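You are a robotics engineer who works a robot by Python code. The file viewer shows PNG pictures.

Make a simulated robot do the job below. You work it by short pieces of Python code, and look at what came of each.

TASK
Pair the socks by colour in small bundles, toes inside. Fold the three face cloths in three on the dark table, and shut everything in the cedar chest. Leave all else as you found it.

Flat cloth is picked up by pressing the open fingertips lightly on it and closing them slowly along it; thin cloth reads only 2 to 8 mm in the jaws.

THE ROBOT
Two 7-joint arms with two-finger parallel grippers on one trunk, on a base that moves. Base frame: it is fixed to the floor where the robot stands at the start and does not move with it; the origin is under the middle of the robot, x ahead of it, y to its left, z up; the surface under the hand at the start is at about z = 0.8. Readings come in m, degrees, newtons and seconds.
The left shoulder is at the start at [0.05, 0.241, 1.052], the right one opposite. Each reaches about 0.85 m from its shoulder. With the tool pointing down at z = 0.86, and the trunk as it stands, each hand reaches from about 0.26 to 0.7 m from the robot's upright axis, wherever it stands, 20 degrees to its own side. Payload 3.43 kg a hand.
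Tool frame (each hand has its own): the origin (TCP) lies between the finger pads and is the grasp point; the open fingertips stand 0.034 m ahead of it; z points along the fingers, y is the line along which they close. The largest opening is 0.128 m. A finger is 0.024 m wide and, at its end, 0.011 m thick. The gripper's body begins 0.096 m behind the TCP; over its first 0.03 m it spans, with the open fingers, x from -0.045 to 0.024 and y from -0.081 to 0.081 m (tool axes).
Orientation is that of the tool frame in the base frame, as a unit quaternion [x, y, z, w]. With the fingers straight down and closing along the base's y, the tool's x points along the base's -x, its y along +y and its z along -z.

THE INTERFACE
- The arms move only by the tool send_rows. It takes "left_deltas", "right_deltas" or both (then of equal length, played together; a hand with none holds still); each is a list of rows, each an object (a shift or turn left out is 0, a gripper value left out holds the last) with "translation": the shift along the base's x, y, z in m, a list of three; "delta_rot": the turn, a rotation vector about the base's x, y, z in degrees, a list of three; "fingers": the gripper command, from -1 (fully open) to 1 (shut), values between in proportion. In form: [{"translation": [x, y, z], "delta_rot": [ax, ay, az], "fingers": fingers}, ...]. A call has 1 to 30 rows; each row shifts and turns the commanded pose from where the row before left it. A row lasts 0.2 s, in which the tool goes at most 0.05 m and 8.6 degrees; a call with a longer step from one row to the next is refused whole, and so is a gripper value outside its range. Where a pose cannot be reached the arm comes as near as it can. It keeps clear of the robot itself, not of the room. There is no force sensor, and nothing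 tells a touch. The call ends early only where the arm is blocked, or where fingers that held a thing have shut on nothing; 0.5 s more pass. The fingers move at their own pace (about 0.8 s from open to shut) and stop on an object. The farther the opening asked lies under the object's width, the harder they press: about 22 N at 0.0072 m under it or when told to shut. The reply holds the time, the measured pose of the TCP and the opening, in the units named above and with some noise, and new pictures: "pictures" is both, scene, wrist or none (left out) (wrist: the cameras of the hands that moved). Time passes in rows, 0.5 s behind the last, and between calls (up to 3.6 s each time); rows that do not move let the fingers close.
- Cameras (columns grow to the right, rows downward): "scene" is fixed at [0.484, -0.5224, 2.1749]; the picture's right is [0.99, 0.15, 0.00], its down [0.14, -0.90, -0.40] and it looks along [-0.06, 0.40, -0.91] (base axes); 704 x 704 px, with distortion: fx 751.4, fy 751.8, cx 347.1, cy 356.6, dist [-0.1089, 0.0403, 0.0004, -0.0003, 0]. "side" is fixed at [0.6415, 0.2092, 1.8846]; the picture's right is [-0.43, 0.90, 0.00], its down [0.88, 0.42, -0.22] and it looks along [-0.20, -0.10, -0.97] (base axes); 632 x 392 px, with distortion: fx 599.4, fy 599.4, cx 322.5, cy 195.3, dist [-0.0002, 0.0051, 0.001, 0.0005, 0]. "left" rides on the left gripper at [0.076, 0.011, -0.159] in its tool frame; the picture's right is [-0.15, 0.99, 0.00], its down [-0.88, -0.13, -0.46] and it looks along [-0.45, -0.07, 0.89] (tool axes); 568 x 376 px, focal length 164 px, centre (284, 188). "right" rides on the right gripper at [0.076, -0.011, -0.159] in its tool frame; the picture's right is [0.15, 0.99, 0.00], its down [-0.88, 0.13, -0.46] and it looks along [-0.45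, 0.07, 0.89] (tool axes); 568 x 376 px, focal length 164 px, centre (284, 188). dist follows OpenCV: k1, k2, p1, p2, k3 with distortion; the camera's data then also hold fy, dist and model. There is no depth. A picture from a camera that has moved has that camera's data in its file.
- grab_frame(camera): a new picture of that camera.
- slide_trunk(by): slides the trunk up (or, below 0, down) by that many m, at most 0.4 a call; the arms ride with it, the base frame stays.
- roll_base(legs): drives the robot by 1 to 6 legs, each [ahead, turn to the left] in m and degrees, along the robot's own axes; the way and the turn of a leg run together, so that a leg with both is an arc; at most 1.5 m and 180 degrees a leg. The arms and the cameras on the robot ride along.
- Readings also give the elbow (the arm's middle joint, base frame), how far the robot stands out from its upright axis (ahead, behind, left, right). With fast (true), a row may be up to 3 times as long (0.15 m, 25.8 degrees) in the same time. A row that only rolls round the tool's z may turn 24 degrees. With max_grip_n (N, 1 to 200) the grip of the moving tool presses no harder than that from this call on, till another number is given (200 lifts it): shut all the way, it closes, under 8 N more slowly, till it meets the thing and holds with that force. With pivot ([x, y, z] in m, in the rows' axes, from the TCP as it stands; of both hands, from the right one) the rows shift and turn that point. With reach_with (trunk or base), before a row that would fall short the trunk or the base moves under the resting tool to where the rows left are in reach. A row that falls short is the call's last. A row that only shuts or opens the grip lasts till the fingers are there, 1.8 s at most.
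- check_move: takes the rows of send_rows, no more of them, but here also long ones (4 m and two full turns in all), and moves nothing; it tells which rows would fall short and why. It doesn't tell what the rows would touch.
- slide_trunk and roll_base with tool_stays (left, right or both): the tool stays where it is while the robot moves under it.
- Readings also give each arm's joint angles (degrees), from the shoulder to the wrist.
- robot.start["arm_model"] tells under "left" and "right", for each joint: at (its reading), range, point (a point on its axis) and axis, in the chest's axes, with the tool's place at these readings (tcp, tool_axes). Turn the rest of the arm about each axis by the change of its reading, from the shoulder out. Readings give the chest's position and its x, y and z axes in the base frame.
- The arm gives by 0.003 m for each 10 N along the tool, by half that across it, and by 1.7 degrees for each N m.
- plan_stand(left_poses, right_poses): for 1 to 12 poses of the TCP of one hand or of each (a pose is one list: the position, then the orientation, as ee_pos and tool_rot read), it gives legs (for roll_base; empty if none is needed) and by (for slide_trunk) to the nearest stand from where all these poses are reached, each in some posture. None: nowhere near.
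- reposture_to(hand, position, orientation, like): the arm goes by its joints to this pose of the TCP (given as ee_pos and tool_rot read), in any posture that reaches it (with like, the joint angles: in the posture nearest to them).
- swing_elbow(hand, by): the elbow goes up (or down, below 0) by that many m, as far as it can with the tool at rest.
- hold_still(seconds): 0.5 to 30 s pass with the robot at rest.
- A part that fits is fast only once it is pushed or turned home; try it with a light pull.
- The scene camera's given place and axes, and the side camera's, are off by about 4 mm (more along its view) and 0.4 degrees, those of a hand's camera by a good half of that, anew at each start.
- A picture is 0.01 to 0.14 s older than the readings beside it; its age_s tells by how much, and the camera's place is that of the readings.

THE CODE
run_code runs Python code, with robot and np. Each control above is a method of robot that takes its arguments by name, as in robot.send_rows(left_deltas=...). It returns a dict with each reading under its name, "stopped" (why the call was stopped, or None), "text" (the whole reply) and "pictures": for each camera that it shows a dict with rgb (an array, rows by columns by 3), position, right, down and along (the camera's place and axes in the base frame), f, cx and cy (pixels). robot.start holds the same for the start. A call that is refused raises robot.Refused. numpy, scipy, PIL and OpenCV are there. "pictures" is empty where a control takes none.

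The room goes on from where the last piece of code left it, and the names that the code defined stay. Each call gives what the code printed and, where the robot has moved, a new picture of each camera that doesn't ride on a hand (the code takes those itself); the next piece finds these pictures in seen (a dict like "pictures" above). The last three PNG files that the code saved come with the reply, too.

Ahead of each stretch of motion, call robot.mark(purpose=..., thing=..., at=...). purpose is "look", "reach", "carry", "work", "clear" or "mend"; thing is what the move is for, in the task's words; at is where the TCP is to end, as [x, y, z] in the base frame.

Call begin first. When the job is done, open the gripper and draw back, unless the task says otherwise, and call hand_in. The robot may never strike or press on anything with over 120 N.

Request:
begin()

```text
The code runs in /workdir/runs/start0.
time_s: 0.0
left_ee_pos: [0.308, 0.3602, 1.0129]
left_tool_rot: [0.0, 1.0, 0.0, 0.0]
left_width: 0.1278
left_joint angles: [6.4, 118.1, 18.1, 118.6, 126.6, -96.2, 33.7]
left_elbow: [0.052, 0.512, 1.205]
right_ee_pos: [0.4376, 0.0468, 1.0435]
right_tool_rot: [0.0, 1.0, 0.001, 0.0]
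right_width: 0.1278
right_joint angles: [125.4, -0.6, -97.8, 65.9, -54.5, 97.4, -113.6]
right_elbow: [0.304, -0.218, 1.229]
trunk travel left (down, up): [-0.223, 0.178]
robot x, y, heading: [0.001, -0.0017, 0.0]
stands out: [0.48, 0.28, 0.59, 0.29]
chest position: [-0.0, -0.0, 1.052]
chest axes: [[1.0, 0.0, 0.0], [0.0, 1.0, 0.0], [0.0, 0.0, 1.0]]
at 0 s; pictures: scene, side
```

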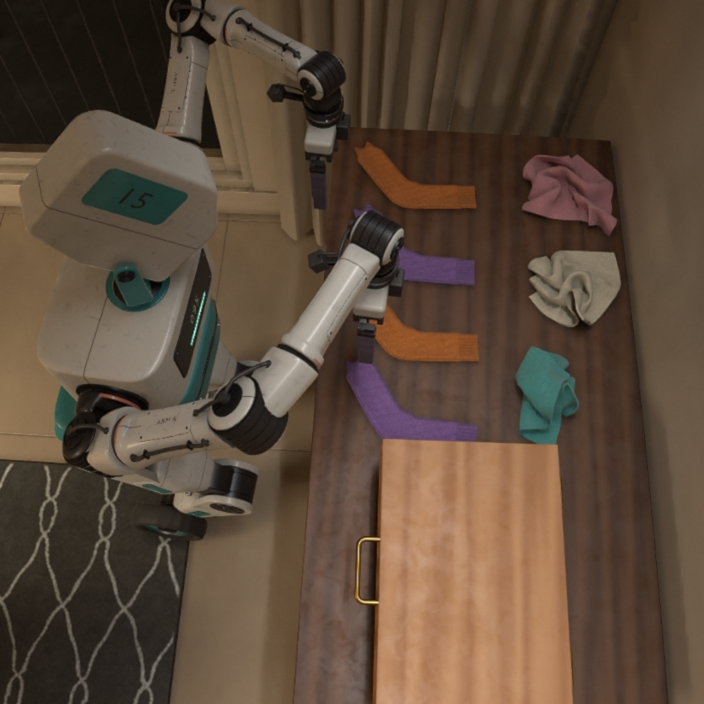

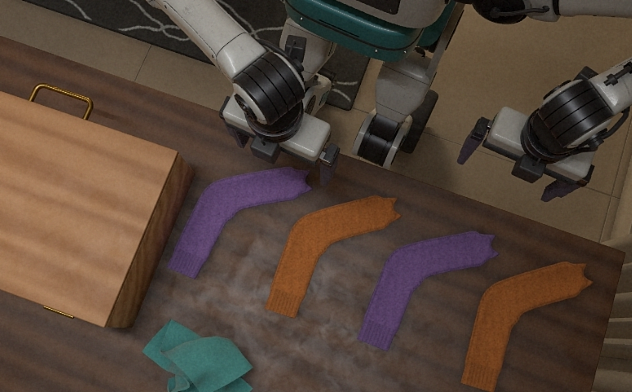

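```python
import numpy as np, cv2, json
from PIL import Image
print(robot.start.keys())
print(robot.start['text'])
for k,v in robot.start['pictures'].items():
    print(k,{a:(b if a!='rgb' else b.shape) for a,b in v.items()})
print(json.dumps(robot.start['arm_model'],default=lambda o:o.tolist() if hasattr(o,'tolist') else str(o)))
print([m for m in dir(robot) if not m.startswith('_')])
P=robot.start['pictures']
Image.fromarray(P['scene']['rgb']).resize((1408,1408),Image.LANCZOS).save('a.png')
Image.fromarray(P['side']['rgb']).resize((1580,980),Image.LANCZOS).save('b.png')
```

```text
dict_keys(['stopped', 'text', 'time_s', 'left_ee_pos', 'left_tool_rot', 'left_width', 'left_joint angles', 'left_elbow', 'right_ee_pos', 'right_tool_rot', 'right_width', 'right_joint angles', 'right_elbow', 'trunk travel left (down, up)', 'robot x, y, heading', 'stands out', 'chest position', 'chest axes', 'pictures', 'arm_model'])
time_s: 0.0
left_ee_pos: [0.308, 0.3602, 1.0129]
left_tool_rot: [0.0, 1.0, 0.0, 0.0]
left_width: 0.1278
left_joint angles: [6.4, 118.1, 18.1, 118.6, 126.6, -96.2, 33.7]
left_elbow: [0.052, 0.512, 1.205]
right_ee_pos: [0.4376, 0.0468, 1.0435]
right_tool_rot: [0.0, 1.0, 0.001, 0.0]
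right_width: 0.1278
right_joint angles: [125.4, -0.6, -97.8, 65.9, -54.5, 97.4, -113.6]
right_elbow: [0.304, -0.218, 1.229]
trunk travel left (down, up): [-0.223, 0.178]
robot x, y, heading: [0.001, -0.0017, 0.0]
stands out: [0.48, 0.28, 0.59, 0.29]
chest position: [-0.0, -0.0, 1.052]
chest axes: [[1.0, 0.0, 0.0], [0.0, 1.0, 0.0], [0.0, 0.0, 1.0]]
scene {'position': array([ 0.484 , -0.5224,  2.1749]), 'right': array([0.9882, 0.153 , 0.    ]), 'down': array([ 0.14  , -0.9039, -0.4041]), 'along': array([-0.0618,  0.3994, -0.9147]), 'f': 751.4, 'cx': 347.1, 'cy': 356.6, 'fy': 751.8, 'dist': array([-0.1089,  0.0403,  0.0004, -0.0003,  0.    ]), 'model': 'radial', 'age_s': 0.113, 'rgb': (704, 704, 3)}
right {'position': array([0.3609, 0.0345, 1.2029]), 'right': array([-1.482e-01,  9.889e-01,  8.000e-04]), 'down': array([0.8801, 0.1315, 0.4562]), 'along': array([ 0.451 ,  0.0684, -0.8899]), 'f': 163.8, 'cx': 284.0, 'cy': 188.0, 'age_s': 0.047, 'rgb': (376, 568, 3)}
left {'position': array([0.232 , 0.3716, 1.1721]), 'right': array([ 1.455e-01,  9.893e-01, -6.000e-04]), 'down': array([ 0.8807, -0.1292,  0.4557]), 'along': array([ 0.4507, -0.0668, -0.8901]), 'f': 163.8, 'cx': 284.0, 'cy': 188.0, 'age_s': 0.027, 'rgb': (376, 568, 3)}
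side {'position': array([0.6415, 0.2092, 1.8846]), 'right': array([-0.4307,  0.9025,  0.    ]), 'down': array([ 0.8799,  0.42  , -0.2223]), 'along': array([-0.2006, -0.0958, -0.975 ]), 'f': 599.4, 'cx': 322.5, 'cy': 195.3, 'fy': 599.4, 'dist': array([-0.0002,  0.0051,  0.001 ,  0.0005,  0.    ]), 'model': 'radial', 'age_s': 0.111, 'rgb': (392, 632, 3)}
{"left": {"at": [6.37, 118.1, 18.14, 118.62, 126.61, -96.2, 33.69], "range": [[-66.0, 170.0], [-23.0, 147.0], [-147.0, 147.0], [2.0, 144.0], [-164.0, 164.0], [-115.0, 115.0], [-172.0, 172.0]], "point": [[0.05, 0.1768, 0.0], [0.05, 0.2412, 0.0], [0.0451, 0.3232, 0.0435], [0.0521, 0.5117, 0.1527], [0.1393, 0.4728, 0.1749], [0.3081, 0.3604, 0.1969], [0.3081, 0.3603, 0.1419]], "axis": [[0.0, -1.0, 0.0], [0.9938, 0.0, 0.1109], [0.0522, -0.8821, -0.4681], [0.4024, 0.4476, -0.7986], [-0.8273, 0.5513, -0.1079], [-0.5546, -0.8321, 0.0009], [0.0006, 0.0006, 1.0]], "slides": [false, false, false, false, false, false, false], "tcp": [0.308, 0.3602, -0.0391], "tool_axes": [[-1.0, -0.0001, 0.0006], [-0.0001, 1.0, -0.0006], [-0.0006, -0.0006, -1.0]]}, "right": {"at": [125.36, -0.58, -97.79, 65.95, -54.48, 97.38, -113.62], "range": [[-66.0, 170.0], [-23.0, 147.0], [-147.0, 147.0], [2.0, 144.0], [-164.0, 164.0], [-115.0, 115.0], [-172.0, 172.0]], "point": [[0.05, -0.1767, 0.0], [0.05, -0.2411, 0.0], [0.1258, -0.2402, 0.0538], [0.3042, -0.2182, 0.177], [0.3566, -0.1389, 0.201], [0.4375, 0.0465, 0.2275], [0.4375, 0.0466, 0.1725]], "axis": [[0.0, -1.0, 0.0], [0.5787, 0.0, -0.8156], [0.8155, 0.0101, 0.5786], [-0.5744, 0.1355, 0.8073], [0.3966, 0.9088, 0.1297], [-0.9165, 0.3999, 0.0003], [0.0002, 0.0012, -1.0]], "slides": [false, false, false, false, false, false, false], "tcp": [0.4376, 0.0468, -0.0085], "tool_axes": [[-1.0, -0.0008, -0.0002],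 [-0.0008, 1.0, 0.0012], [0.0002, 0.0012, -1.0]]}}
['Refused', 'start']
at 0 s; pictures: a.png, b.png
```

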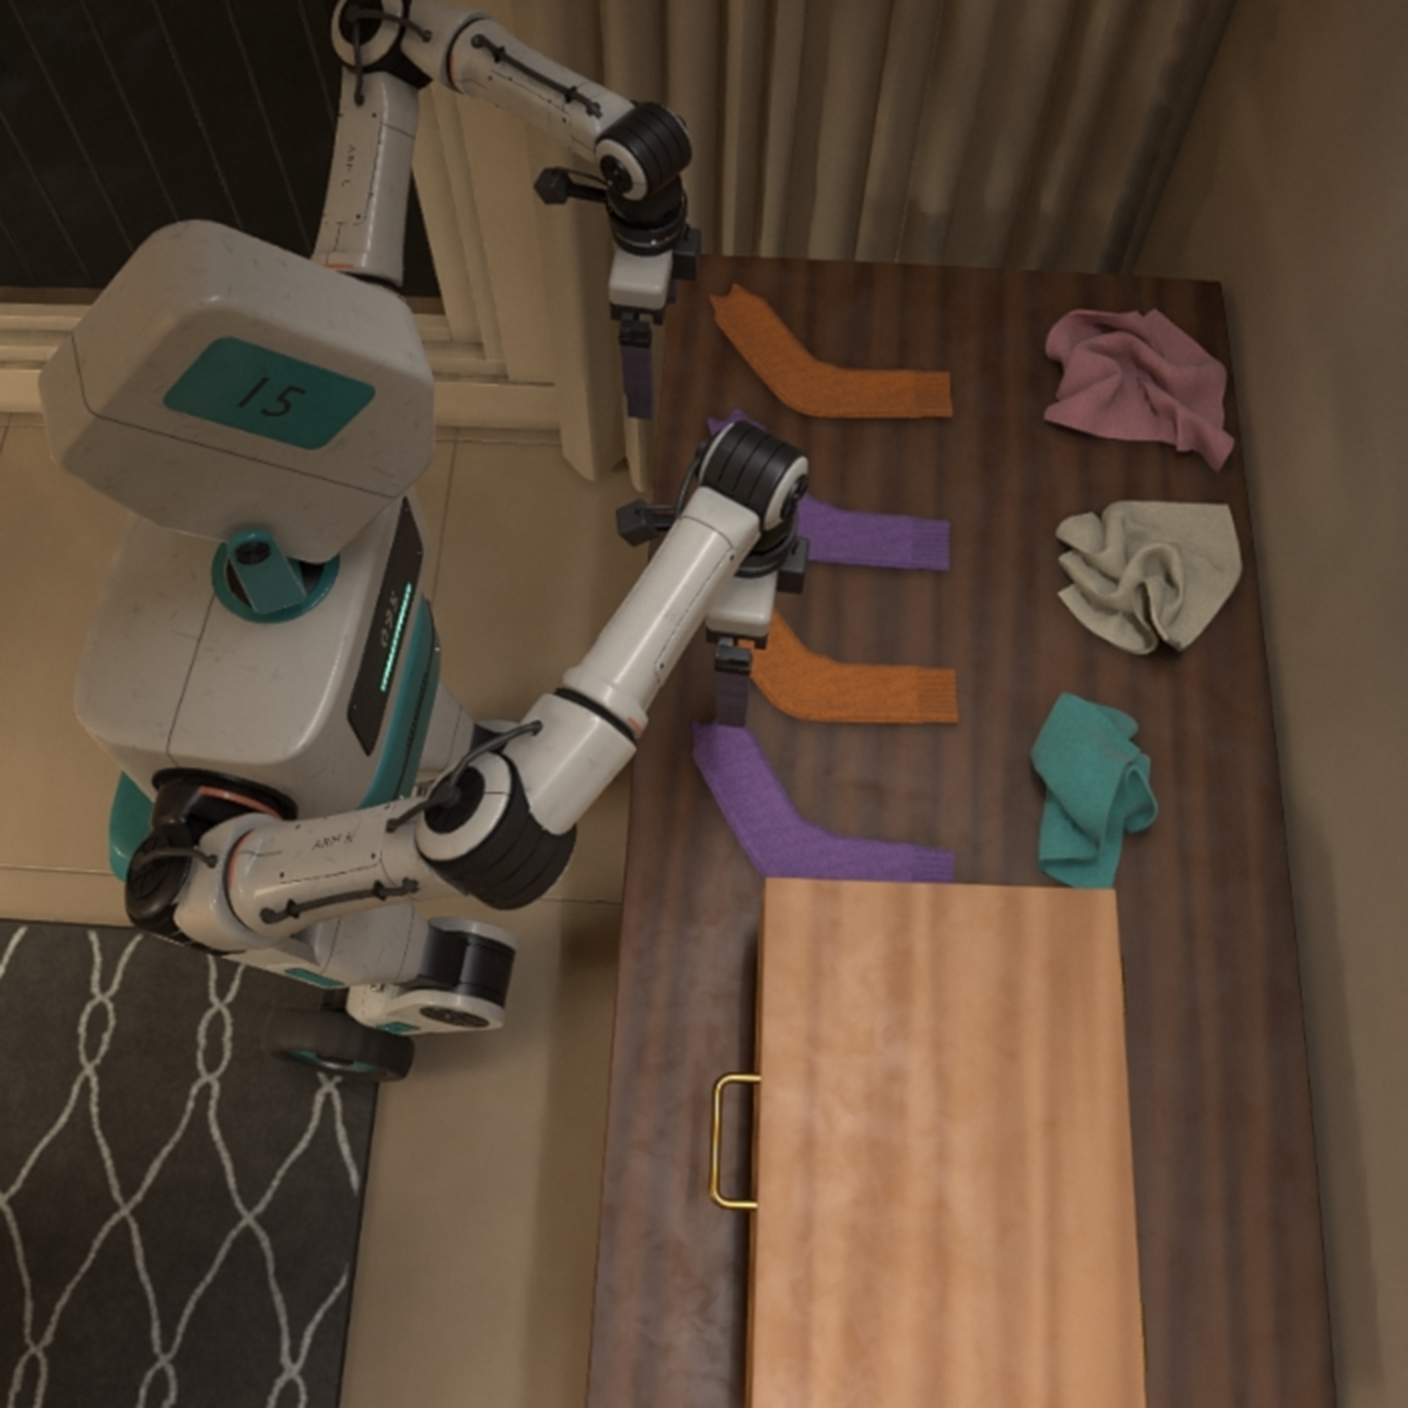

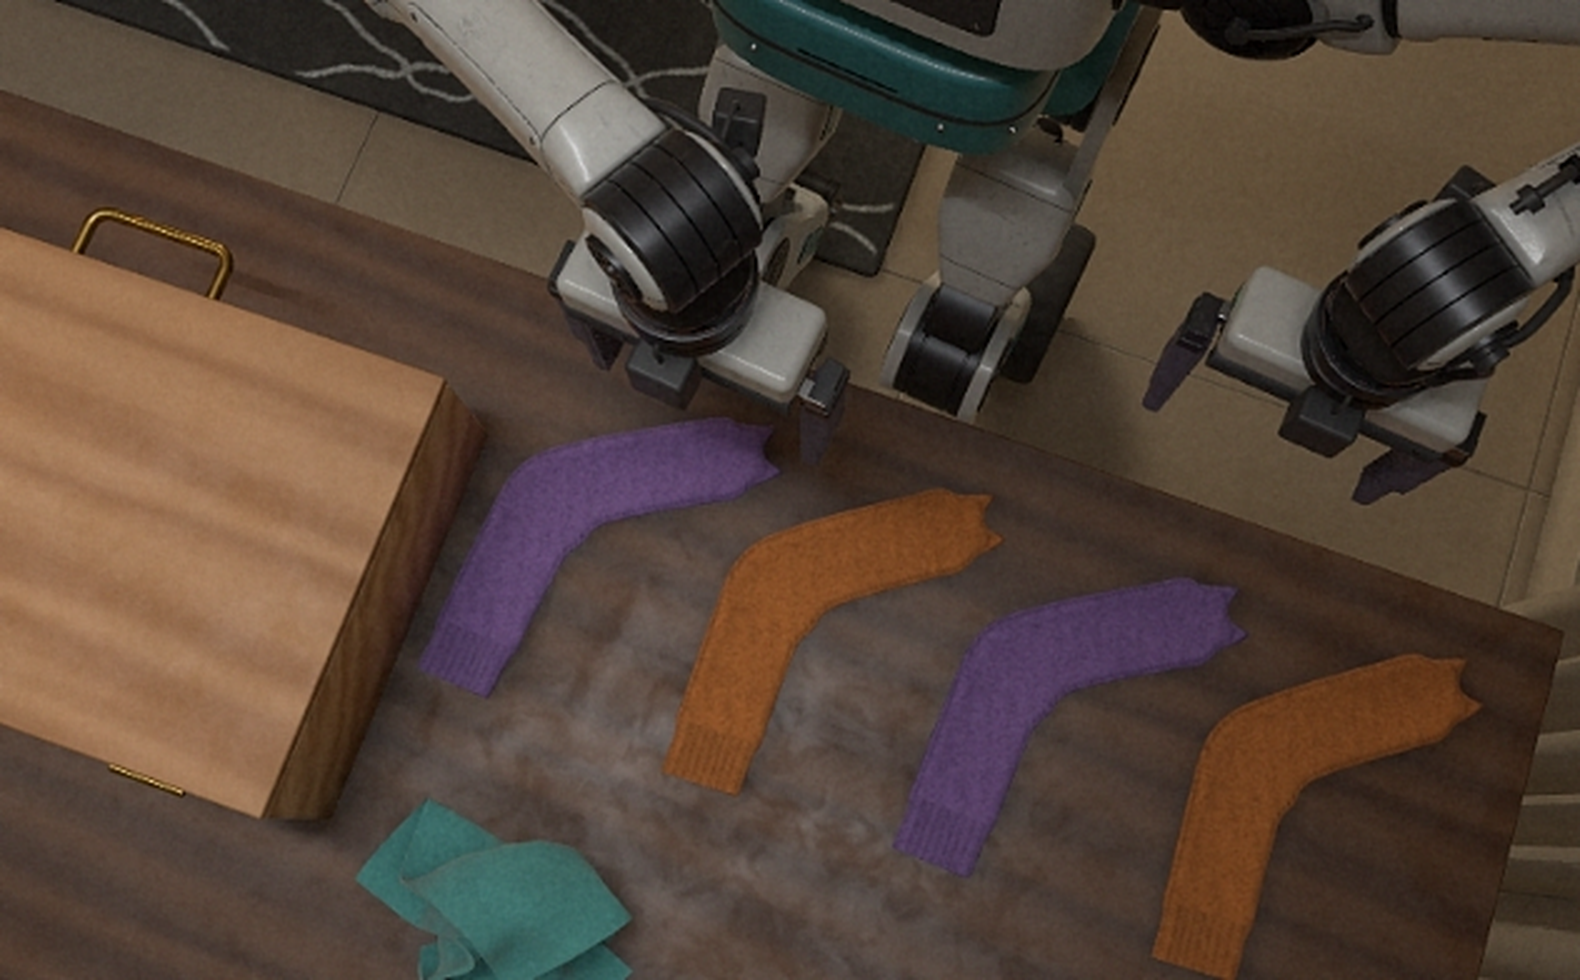

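```python
from scipy.spatial.transform import Rotation as Rot
def K_of(c): return np.array([[c['f'],0,c['cx']],[0,c.get('fy',c['f']),c['cy']],[0,0,1.]])
def Rm(c): 
    M=np.stack([c['right'],c['down'],c['along']],1).astype(float)
    u,s,vt=np.linalg.svd(M); return u@vt
def ray(c,uv):
    uv=np.array(uv,float).reshape(-1,1,2)
    d=c.get('dist',None)
    n=cv2.undistortPointsIter(uv,K_of(c),np.array(d,float) if d is not None else np.zeros(5),None,None,(3,50,1e-10)).reshape(-1,2)
    r=np.c_[n,np.ones(len(n))]@Rm(c).T
    return r/np.linalg.norm(r,axis=1,keepdims=True)
def bp(c,uv,z):
    r=ray(c,uv); t=(z-c['position'][2])/r[:,2]
    p=np.array(c['position'])+r*t[:,None]
    return p[0] if np.ndim(uv)==1 else p
def proj(c,p):
    P_=np.array(p,float).reshape(-1,3)
    q=(P_-c['position'])@Rm(c)
    d=c.get('dist',None)
    uv,_=cv2.projectPoints(q,np.zeros(3),np.zeros(3),K_of(c),np.array(d,float) if d is not None else np.zeros(5))
    uv=uv.reshape(-1,2)
    return uv[0] if np.ndim(p)==1 else uv
def tri(*obs):
    A=np.zeros((3,3));b=np.zeros(3);rs=[]
    for c,uv in obs:
        r=ray(c,uv)[0];M=np.eye(3)-np.outer(r,r);A+=M;b+=M@c['position'];rs.append((M,c['position']))
    p=np.linalg.solve(A,b)
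    return p,[round(float(np.linalg.norm(M@(p-o))),4) for M,o in rs]
np.set_printoptions(precision=4,suppress=True,linewidth=160)
S,D=P['scene'],P['side']
def t2(a,b): return tri((S,np.array(a)/2-0.25),(D,np.array(b)/2.5-0.3))
pts={'o2 cuff a':((952,416),(1155,957)),'o2 cuff b':((950,373),(1236,980)),
'p2 cuff a':((949,569),(894,846)),'p2 cuff b':((949,521),(970,877)),
'o1 cuff a':((958,721),(665,771)),'o1 cuff b':((955,670),(741,794)),
'p1 cuff b':((953,853),(489,698)),
'o2 toe a':((709,297),(1466,659)),'o2 toe b':((736,283),(1483,707)),
'lid fl':((766,878),(443,378)),'lid bl':((1115,889),(263,817)),
'handle l':((719,1081),(228,252)),'handle r':((716,1200),(100,213)),
}
for k,(a,b) in pts.items(): print(k,*t2(a,b))
Image.fromarray(P['left']['rgb']).resize((1420,940),Image.LANCZOS).save('a.png')
Image.fromarray(P['right']['rgb']).resize((1420,940),Image.LANCZOS).save('b.png')
```

```text
o2 cuff a [0.6148 0.4568 0.8274] [0.0003, 0.0003]
o2 cuff b [0.6064 0.5096 0.8333] [0.001, 0.001]
p2 cuff a [0.6257 0.2672 0.8269] [0.0009, 0.0009]
p2 cuff b [0.6214 0.3225 0.8299] [0.0002, 0.0002]
o1 cuff a [0.649  0.1017 0.8195] [0.0015, 0.0015]
o1 cuff b [0.6408 0.1565 0.8206] [0.0021, 0.0021]
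p1 cuff b [ 0.6569 -0.0342  0.815 ] [0.0011, 0.0011]
o2 toe a [0.3311 0.5803 0.8208] [0.0017, 0.0017]
o2 toe b [0.3591 0.6008 0.8259] [0.0018, 0.0018]
lid fl [ 0.4844 -0.1289  0.9489] [0.0002, 0.0002]
lid bl [ 0.7793 -0.0941  0.9497] [0.0024, 0.0024]
handle l [ 0.4689 -0.3037  0.9424] [0.0014, 0.0014]
handle r [ 0.481  -0.3971  0.9401] [0.0009, 0.0009]
at 0 s; pictures: a.png, b.png
```

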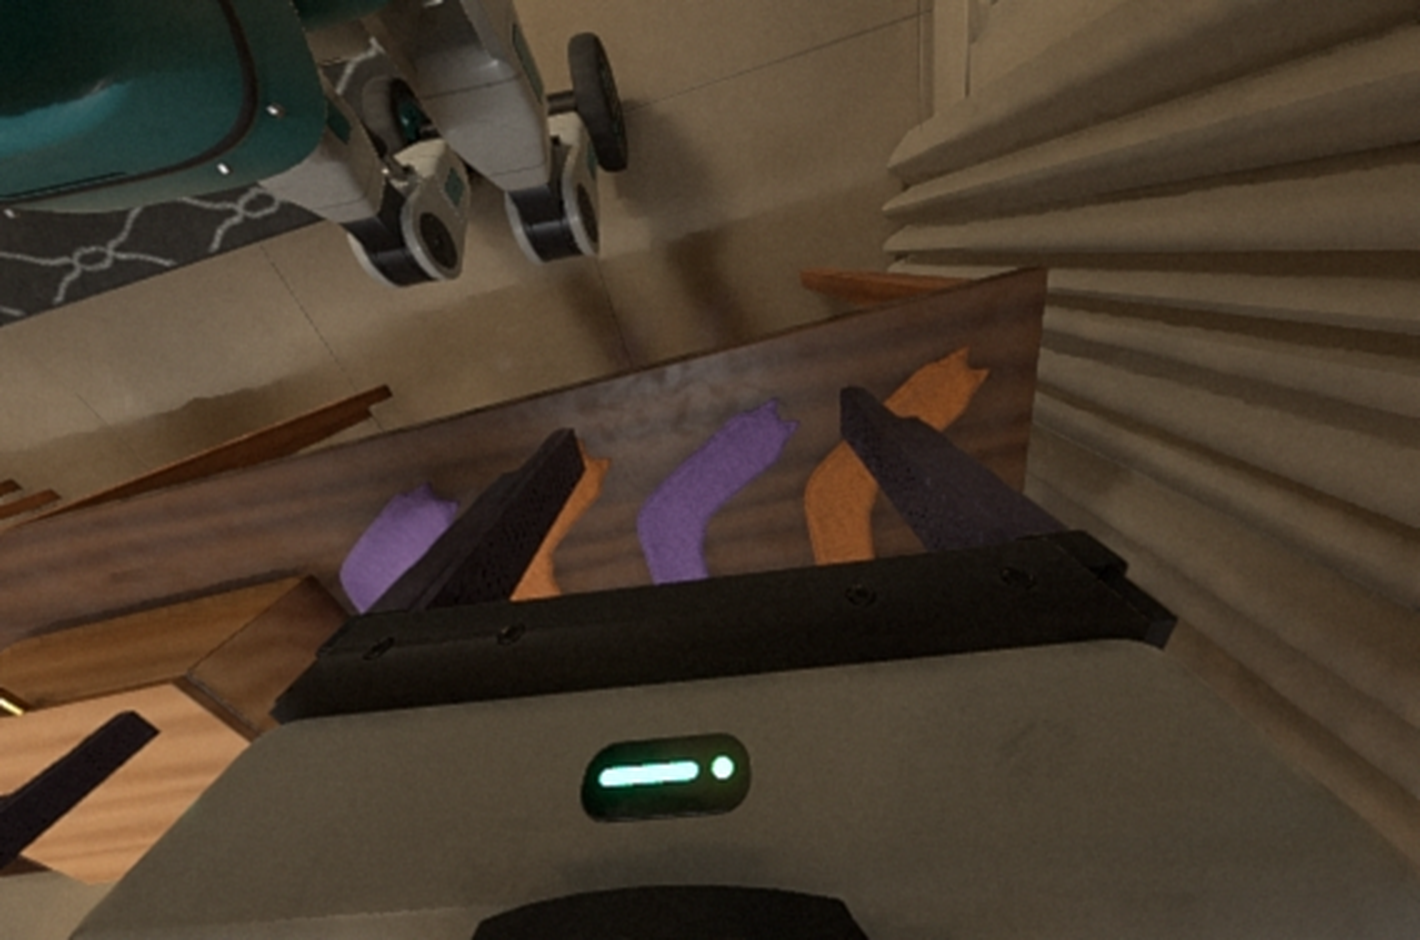

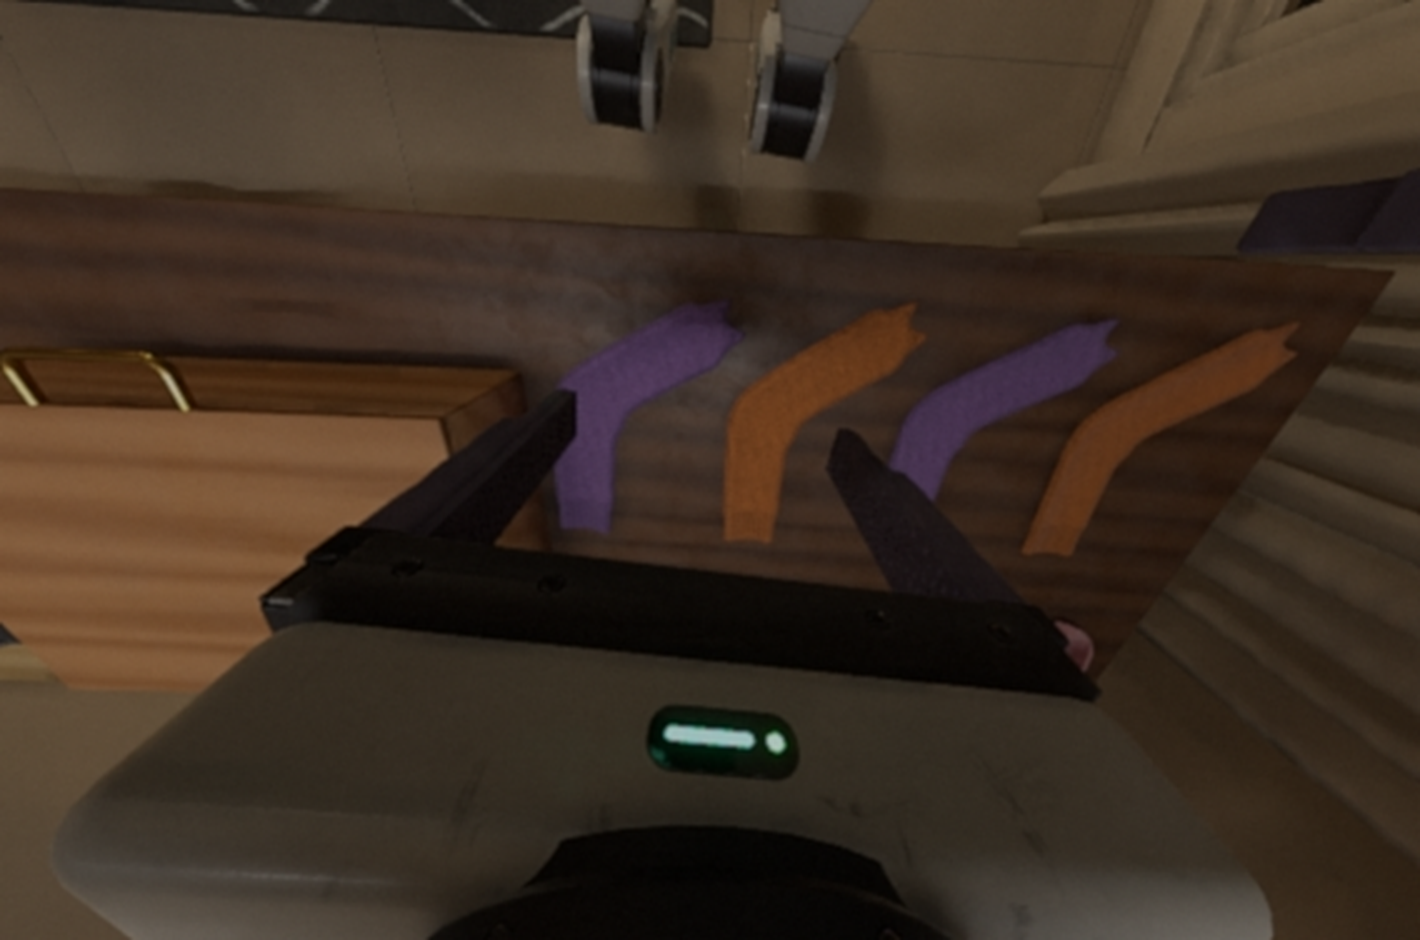

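```python
from scipy.optimize import least_squares
import copy
sc={'scene':2,'side':2.5,'left':2.5,'right':2.5}
O={
'o2ta':dict(scene=(709,297),side=(1466,659),left=(967,348),right=(1299,323)),
'o2tb':dict(scene=(736,283),side=(1483,707),left=(990,370),right=(1299,351)),
'p2ta':dict(scene=(708,421),side=(1238,588),left=(778,400),right=(1118,320)),
'p2tb':dict(scene=(738,408),side=(1249,634),left=(799,424),right=(1116,355)),
'o1ta':dict(side=(993,494),right=(915,304)),
'o1tb':dict(side=(1003,540),right=(926,338),left=(610,461)),
'p1ta':dict(side=(773,426),right=(728,302),scene=(693,724),left=(427,483)),
'p1tb':dict(side=(781,471),right=(745,336),left=(460,502)),
'o2ca':dict(scene=(952,416),side=(1154,957),right=(1023,552)),
'o2cb':dict(scene=(950,373),right=(1072,555)),
'p2ca':dict(scene=(949,569),side=(893,846)),
'p2cb':dict(scene=(949,521),side=(970,877)),
'o1ca':dict(scene=(958,721),side=(664,771),right=(724,539)),
'o1cb':dict(scene=(955,670),side=(741,795),right=(771,543)),
'p1ca':dict(side=(418,668),right=(560,528)),
'p1cb':dict(scene=(953,853),side=(489,698),right=(609,533)),
'tc':dict(side=(1563,632),right=(1394,271),left=(1047,268)),
'lidfl':dict(scene=(766,878),side=(443,378),right=(443,420)),
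'lidbl':dict(scene=(1115,889),side=(263,817)),
'chfl':dict(side=(487,428),right=(519,372),left=(311,576)),
}
names=list(O); cams=['scene','side','left','right']
def un(c,uv): return (np.array(uv)+.5)/sc[c]-.5
def adj(c,x):
    c=dict(c);R=Rot.from_rotvec(x[3:]).as_matrix()@Rm(c)
    c['position']=np.array(c['position'])+x[:3];c['right'],c['down'],c['along']=R.T;return c
X0=np.array([tri(*[(P[c],un(c,uv)) for c,uv in O[n].items()])[0] for n in names])
flat=[i for i,n in enumerate(names) if n[0] in 'op']
def res(x):
    cs={c:adj(P[c],x[6*i:6*i+6]) for i,c in enumerate(cams)}
    X=x[25:].reshape(-1,3);r=[]
    for n,p in zip(names,X):
        for c,uv in O[n].items(): r+=list((proj(cs[c],p)-un(c,uv))/0.7)
    for i,c in enumerate(cams):
        k=1 if i<2 else .55
        r+=list(x[6*i:6*i+3]/(0.004*k))+list(x[6*i+3:6*i+6]/np.radians(.35*k))
    r+=list((X[flat,2]-x[24])/0.002)
    return np.array(r)
s=least_squares(res,np.r_[np.zeros(24),.81,X0.ravel()],loss='soft_l1',x_scale=0.01)
print(s.x[:24].reshape(4,6),s.x[24],np.abs(s.fun).max())
for n,p in zip(names,s.x[25:].reshape(-1,3)): print(n,p)
ADJ={c:s.x[6*i:6*i+6] for i,c in enumerate(cams)}
```

```text
[[ 0.0006 -0.0007 -0.0009 -0.0055  0.0017 -0.0014]
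 [ 0.0003 -0.001   0.0013 -0.0011 -0.0021  0.0039]
 [ 0.0001 -0.0005 -0.0009 -0.0006 -0.0001 -0.0004]
 [-0.0004  0.0011  0.0008  0.0006  0.0017 -0.0002]] 0.8048477458773782 2.91144764042055
o2ta [0.3297 0.5812 0.8054]
o2tb [0.355  0.6052 0.8042]
p2ta [0.3526 0.4146 0.8048]
p2tb [0.3813 0.434  0.8042]
o1ta [0.3664 0.225  0.8047]
o1tb [0.3937 0.246  0.8042]
p1ta [0.3901 0.0556 0.8049]
p1tb [0.4174 0.0769 0.8039]
o2ca [0.6161 0.4595 0.8049]
o2cb [0.6093 0.518  0.8055]
p2ca [0.6274 0.2663 0.8058]
p2cb [0.6229 0.3236 0.8058]
o1ca [0.6509 0.0973 0.8046]
o1cb [0.6431 0.1532 0.8053]
p1ca [ 0.6627 -0.0959  0.8048]
p1cb [ 0.6591 -0.0398  0.8047]
tc [0.2774 0.6415 0.7974]
lidfl [ 0.4842 -0.1336  0.9356]
lidbl [ 0.7825 -0.0995  0.9382]
chfl [ 0.4839 -0.1352  0.8044]
at 0 s; pictures: none, as the robot has not moved
```

```python
def cam(name,c):
    return adj(c,ADJ[name]) if name in('scene','side') else c
def ortho(c,xr=(0.25,1.05),yr=(-0.3,0.75),z=0.803,ppm=1200,grid=0.05,gain=1.3):
    # picture: right = +x, up = +y
    xs=np.arange(xr[0],xr[1],1/ppm);ys=np.arange(yr[1],yr[0],-1/ppm)
    X,Y=np.meshgrid(xs,ys);p=np.stack([X,Y,np.full_like(X,z)],-1).reshape(-1,3)
    q=(p-c['position'])@Rm(c);x=q[:,0]/q[:,2];y=q[:,1]/q[:,2]
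    if c.get('dist',None) is not None:
        k1,k2,p1,p2,k3=c['dist'];r2=x*x+y*y;f=1+k1*r2+k2*r2**2+k3*r2**3
        x,y=x*f+2*p1*x*y+p2*(r2+2*x*x),y*f+p1*(r2+2*y*y)+2*p2*x*y
    u=c['f']*x+c['cx'];v=c.get('fy',c['f'])*y+c['cy'];u[q[:,2]<=0]=-10
    im=cv2.remap(c['rgb'],u.reshape(X.shape).astype('f4'),v.reshape(X.shape).astype('f4'),cv2.INTER_CUBIC)
    im=np.clip(im.astype(float)*gain,0,255).astype('u1')
    if grid:
        ov=im.copy()
        for g in np.arange(np.ceil(xr[0]/grid-1e-6)*grid,xr[1],grid):
            i=int(round((g-xr[0])*ppm));cv2.line(ov,(i,0),(i,im.shape[0]),(255,255,255),1)
        for g in np.arange(np.ceil(yr[0]/grid-1e-6)*grid,yr[1],grid):
            j=int(round((yr[1]-g)*ppm));cv2.line(ov,(0,j),(im.shape[1],j),(255,255,255),1)
        im=cv2.addWeighted(im,.78,ov,.22,0)
        for g in np.arange(np.ceil(xr[0]/grid-1e-6)*grid,xr[1],grid):
            i=int(round((g-xr[0])*ppm));cv2.putText(im,'%.2f'%g,(i+2,12),0,.4,(255,255,0),1)
        for g in np.arange(np.ceil(yr[0]/grid-1e-6)*grid,yr[1],grid):
            j=int(round((yr[1]-g)*ppm));cv2.putText(im,'%.2f'%g,(2,j-2),0,.4,(255,255,0),1)
    return im
def save(im,n): Image.fromarray(im).save(n)
S=cam('scene',P['scene']);D=cam('side',P['side'])
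save(ortho(S,yr=(-0.7,0.8),xr=(0.2,1.15),ppm=950),'a.png');save(ortho(D,yr=(-0.6,0.75),ppm=950),'b.png')
for uv in [(1221,282),(700,255),(1338,1400),(587,1400),(630,780)]: print(bp(S,un('scene',uv),0.8))
for uv in [(766,878),(1115,889),(752,1400),(1145,1400),(719,1081),(716,1200),(760,1078),(757,1205)]: print(bp(S,un('scene',uv),0.937))
for uv in [(443,378),(263,817),(110,768),(183,794),(228,252),(100,213)]: print(bp(D,un('side',uv),0.937))
```

```text
[0.915  0.7041 0.8   ]
[0.3084 0.6444 0.8   ]
[ 1.0343 -0.4838  0.8   ]
[ 0.3965 -0.5724  0.8   ]
[ 0.3386 -0.0114  0.8   ]
[ 0.4837 -0.1336  0.937 ]
[ 0.7831 -0.0992  0.937 ]
[ 0.5296 -0.5482  0.937 ]
[ 0.8289 -0.5066  0.937 ]
[ 0.469  -0.3109  0.937 ]
[ 0.4805 -0.4047  0.937 ]
[ 0.5018 -0.3035  0.937 ]
[ 0.5133 -0.4037  0.937 ]
[ 0.4856 -0.1363  0.937 ]
[ 0.7825 -0.0999  0.937 ]
[ 0.798  -0.2011  0.937 ]
[ 0.792  -0.1518  0.937 ]
[ 0.4707 -0.3099  0.937 ]
[ 0.484  -0.4027  0.937 ]
at 0 s; pictures: a.png, b.png
```

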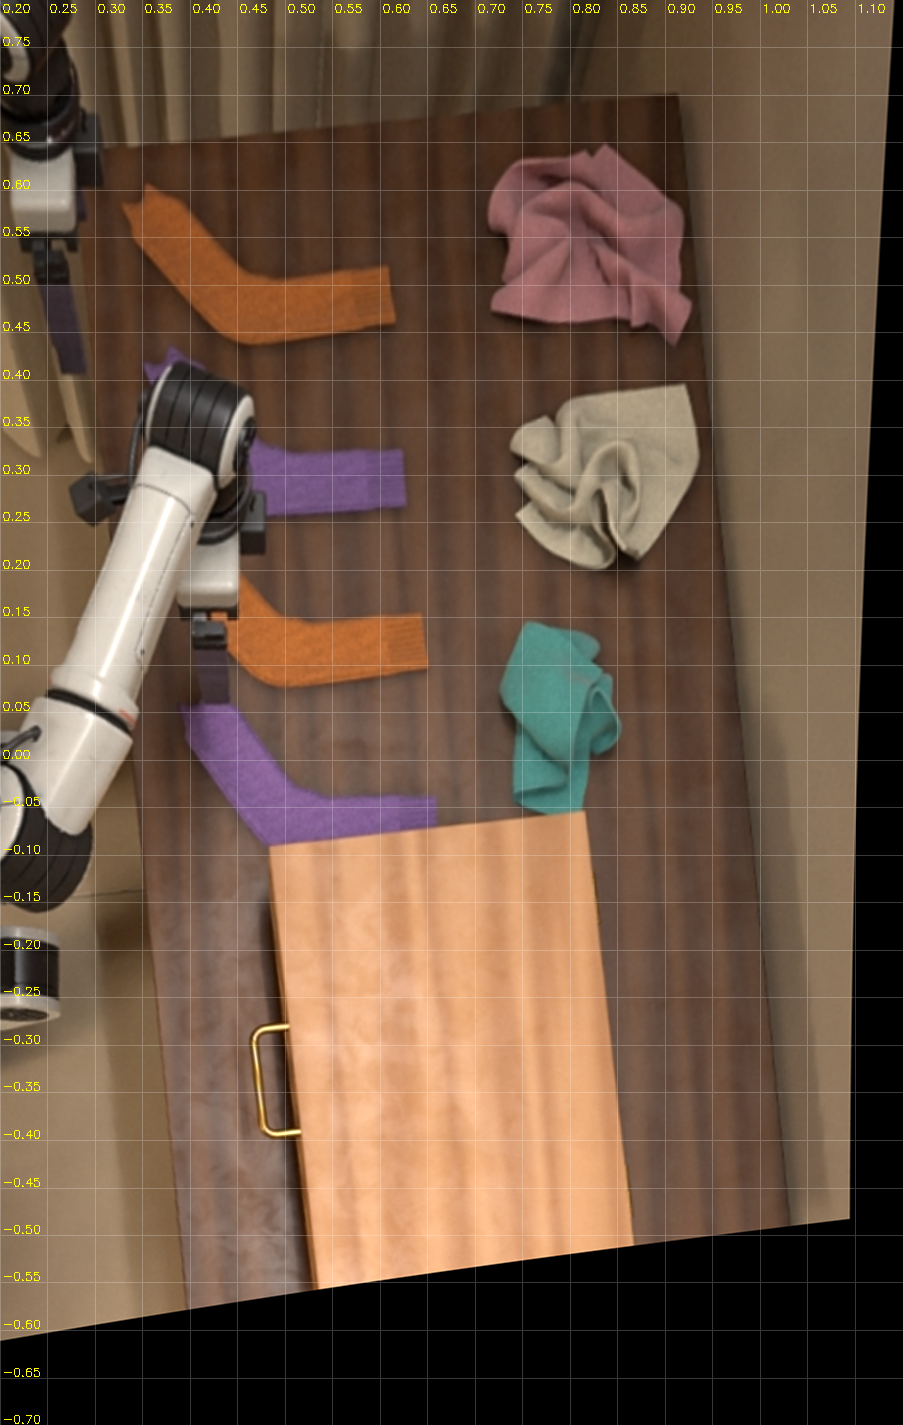

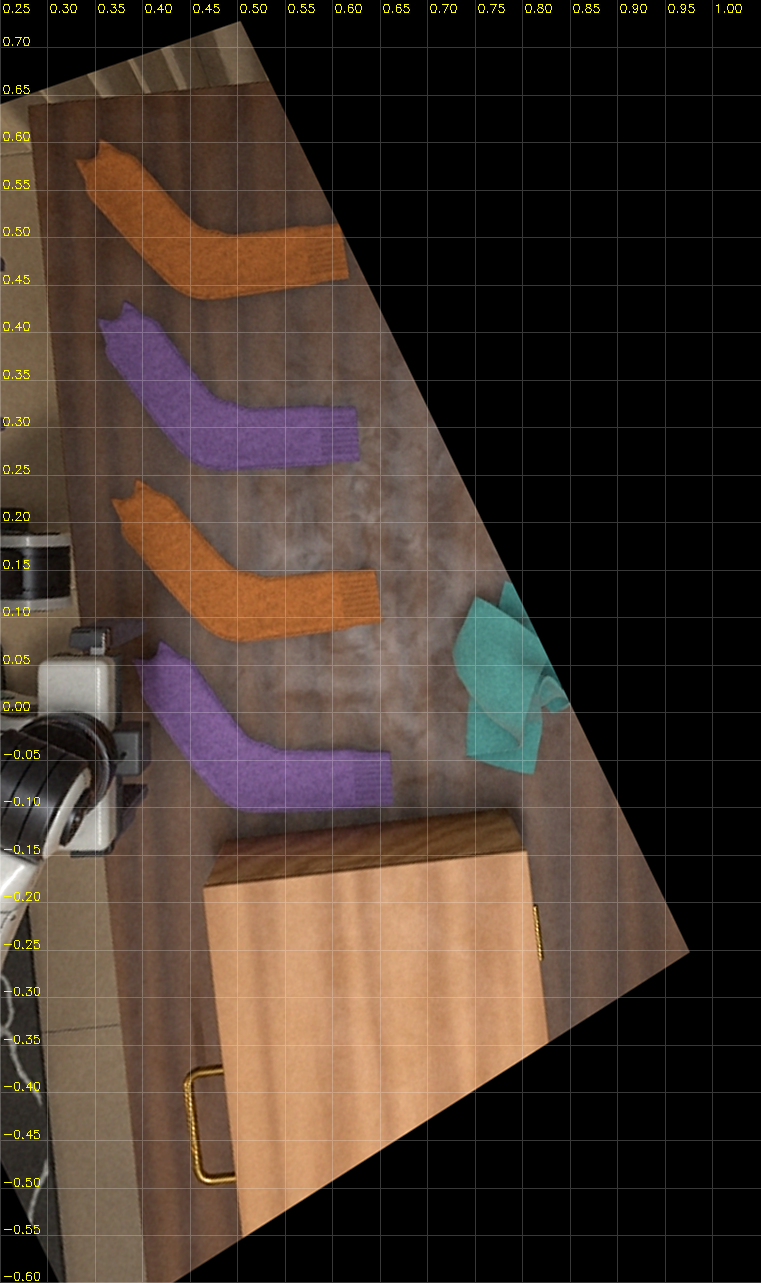

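```python
L0=adj(P['left'],ADJ['left']);R0=adj(P['right'],ADJ['right'])
for a,b in [((753,46),(8,212)),((940,128),(222,168)),((1013,129),(272,110))]:
    print('screw',tri((D,un('side',a)),(L0,un('left',b))))
print('knee L',tri((D,un('side',(935,365))),(L0,un('left',(552,222))),(R0,un('right',(795,105)))))
print('table legs on floor',bp(L0,un('left',(803,278)),0),bp(L0,un('left',(388,392)),0),bp(L0,un('left',(55,497)),0),bp(L0,un('left',(15,485)),0))
print('wheel',bp(L0,un('left',(598,100)),0.1),bp(S,un('scene',(340,1045)),0.1))
im=P['scene']['rgb']
save(cv2.resize(im[230:560,20:340],None,fx=4,fy=4,interpolation=cv2.INTER_CUBIC),'a.png')
save(np.clip(cv2.resize(im[140:460,490:650],None,fx=5,fy=5,interpolation=cv2.INTER_CUBIC)*1.3,0,255).astype('u1'),'b.png')
save(np.clip(cv2.resize(P['left']['rgb'][0:230,0:300],None,fx=5,fy=5,interpolation=cv2.INTER_CUBIC)*1.6,0,255).astype('u1'),'c.png')
```

```text
screw (array([ 0.1379, -0.0819,  0.8537]), [0.0018, 0.0018])
screw (array([0.1373, 0.0737, 0.8535]), [0.0022, 0.0022])
screw (array([0.1158, 0.1235, 0.8549]), [0.0015, 0.0015])
knee L (array([0.1441, 0.1257, 0.3963]), [0.0181, 0.0056, 0.0136])
table legs on floor [0.3055 0.6003 0.    ] [ 0.4318 -0.6149  0.    ] [ 0.6054 -1.8923  0.    ] [ 0.5459 -1.9826  0.    ]
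wheel [-0.0858  0.1879  0.1   ] [-0.0682 -0.2004  0.1   ]
at 0 s; pictures: a.png, b.png, c.png
```

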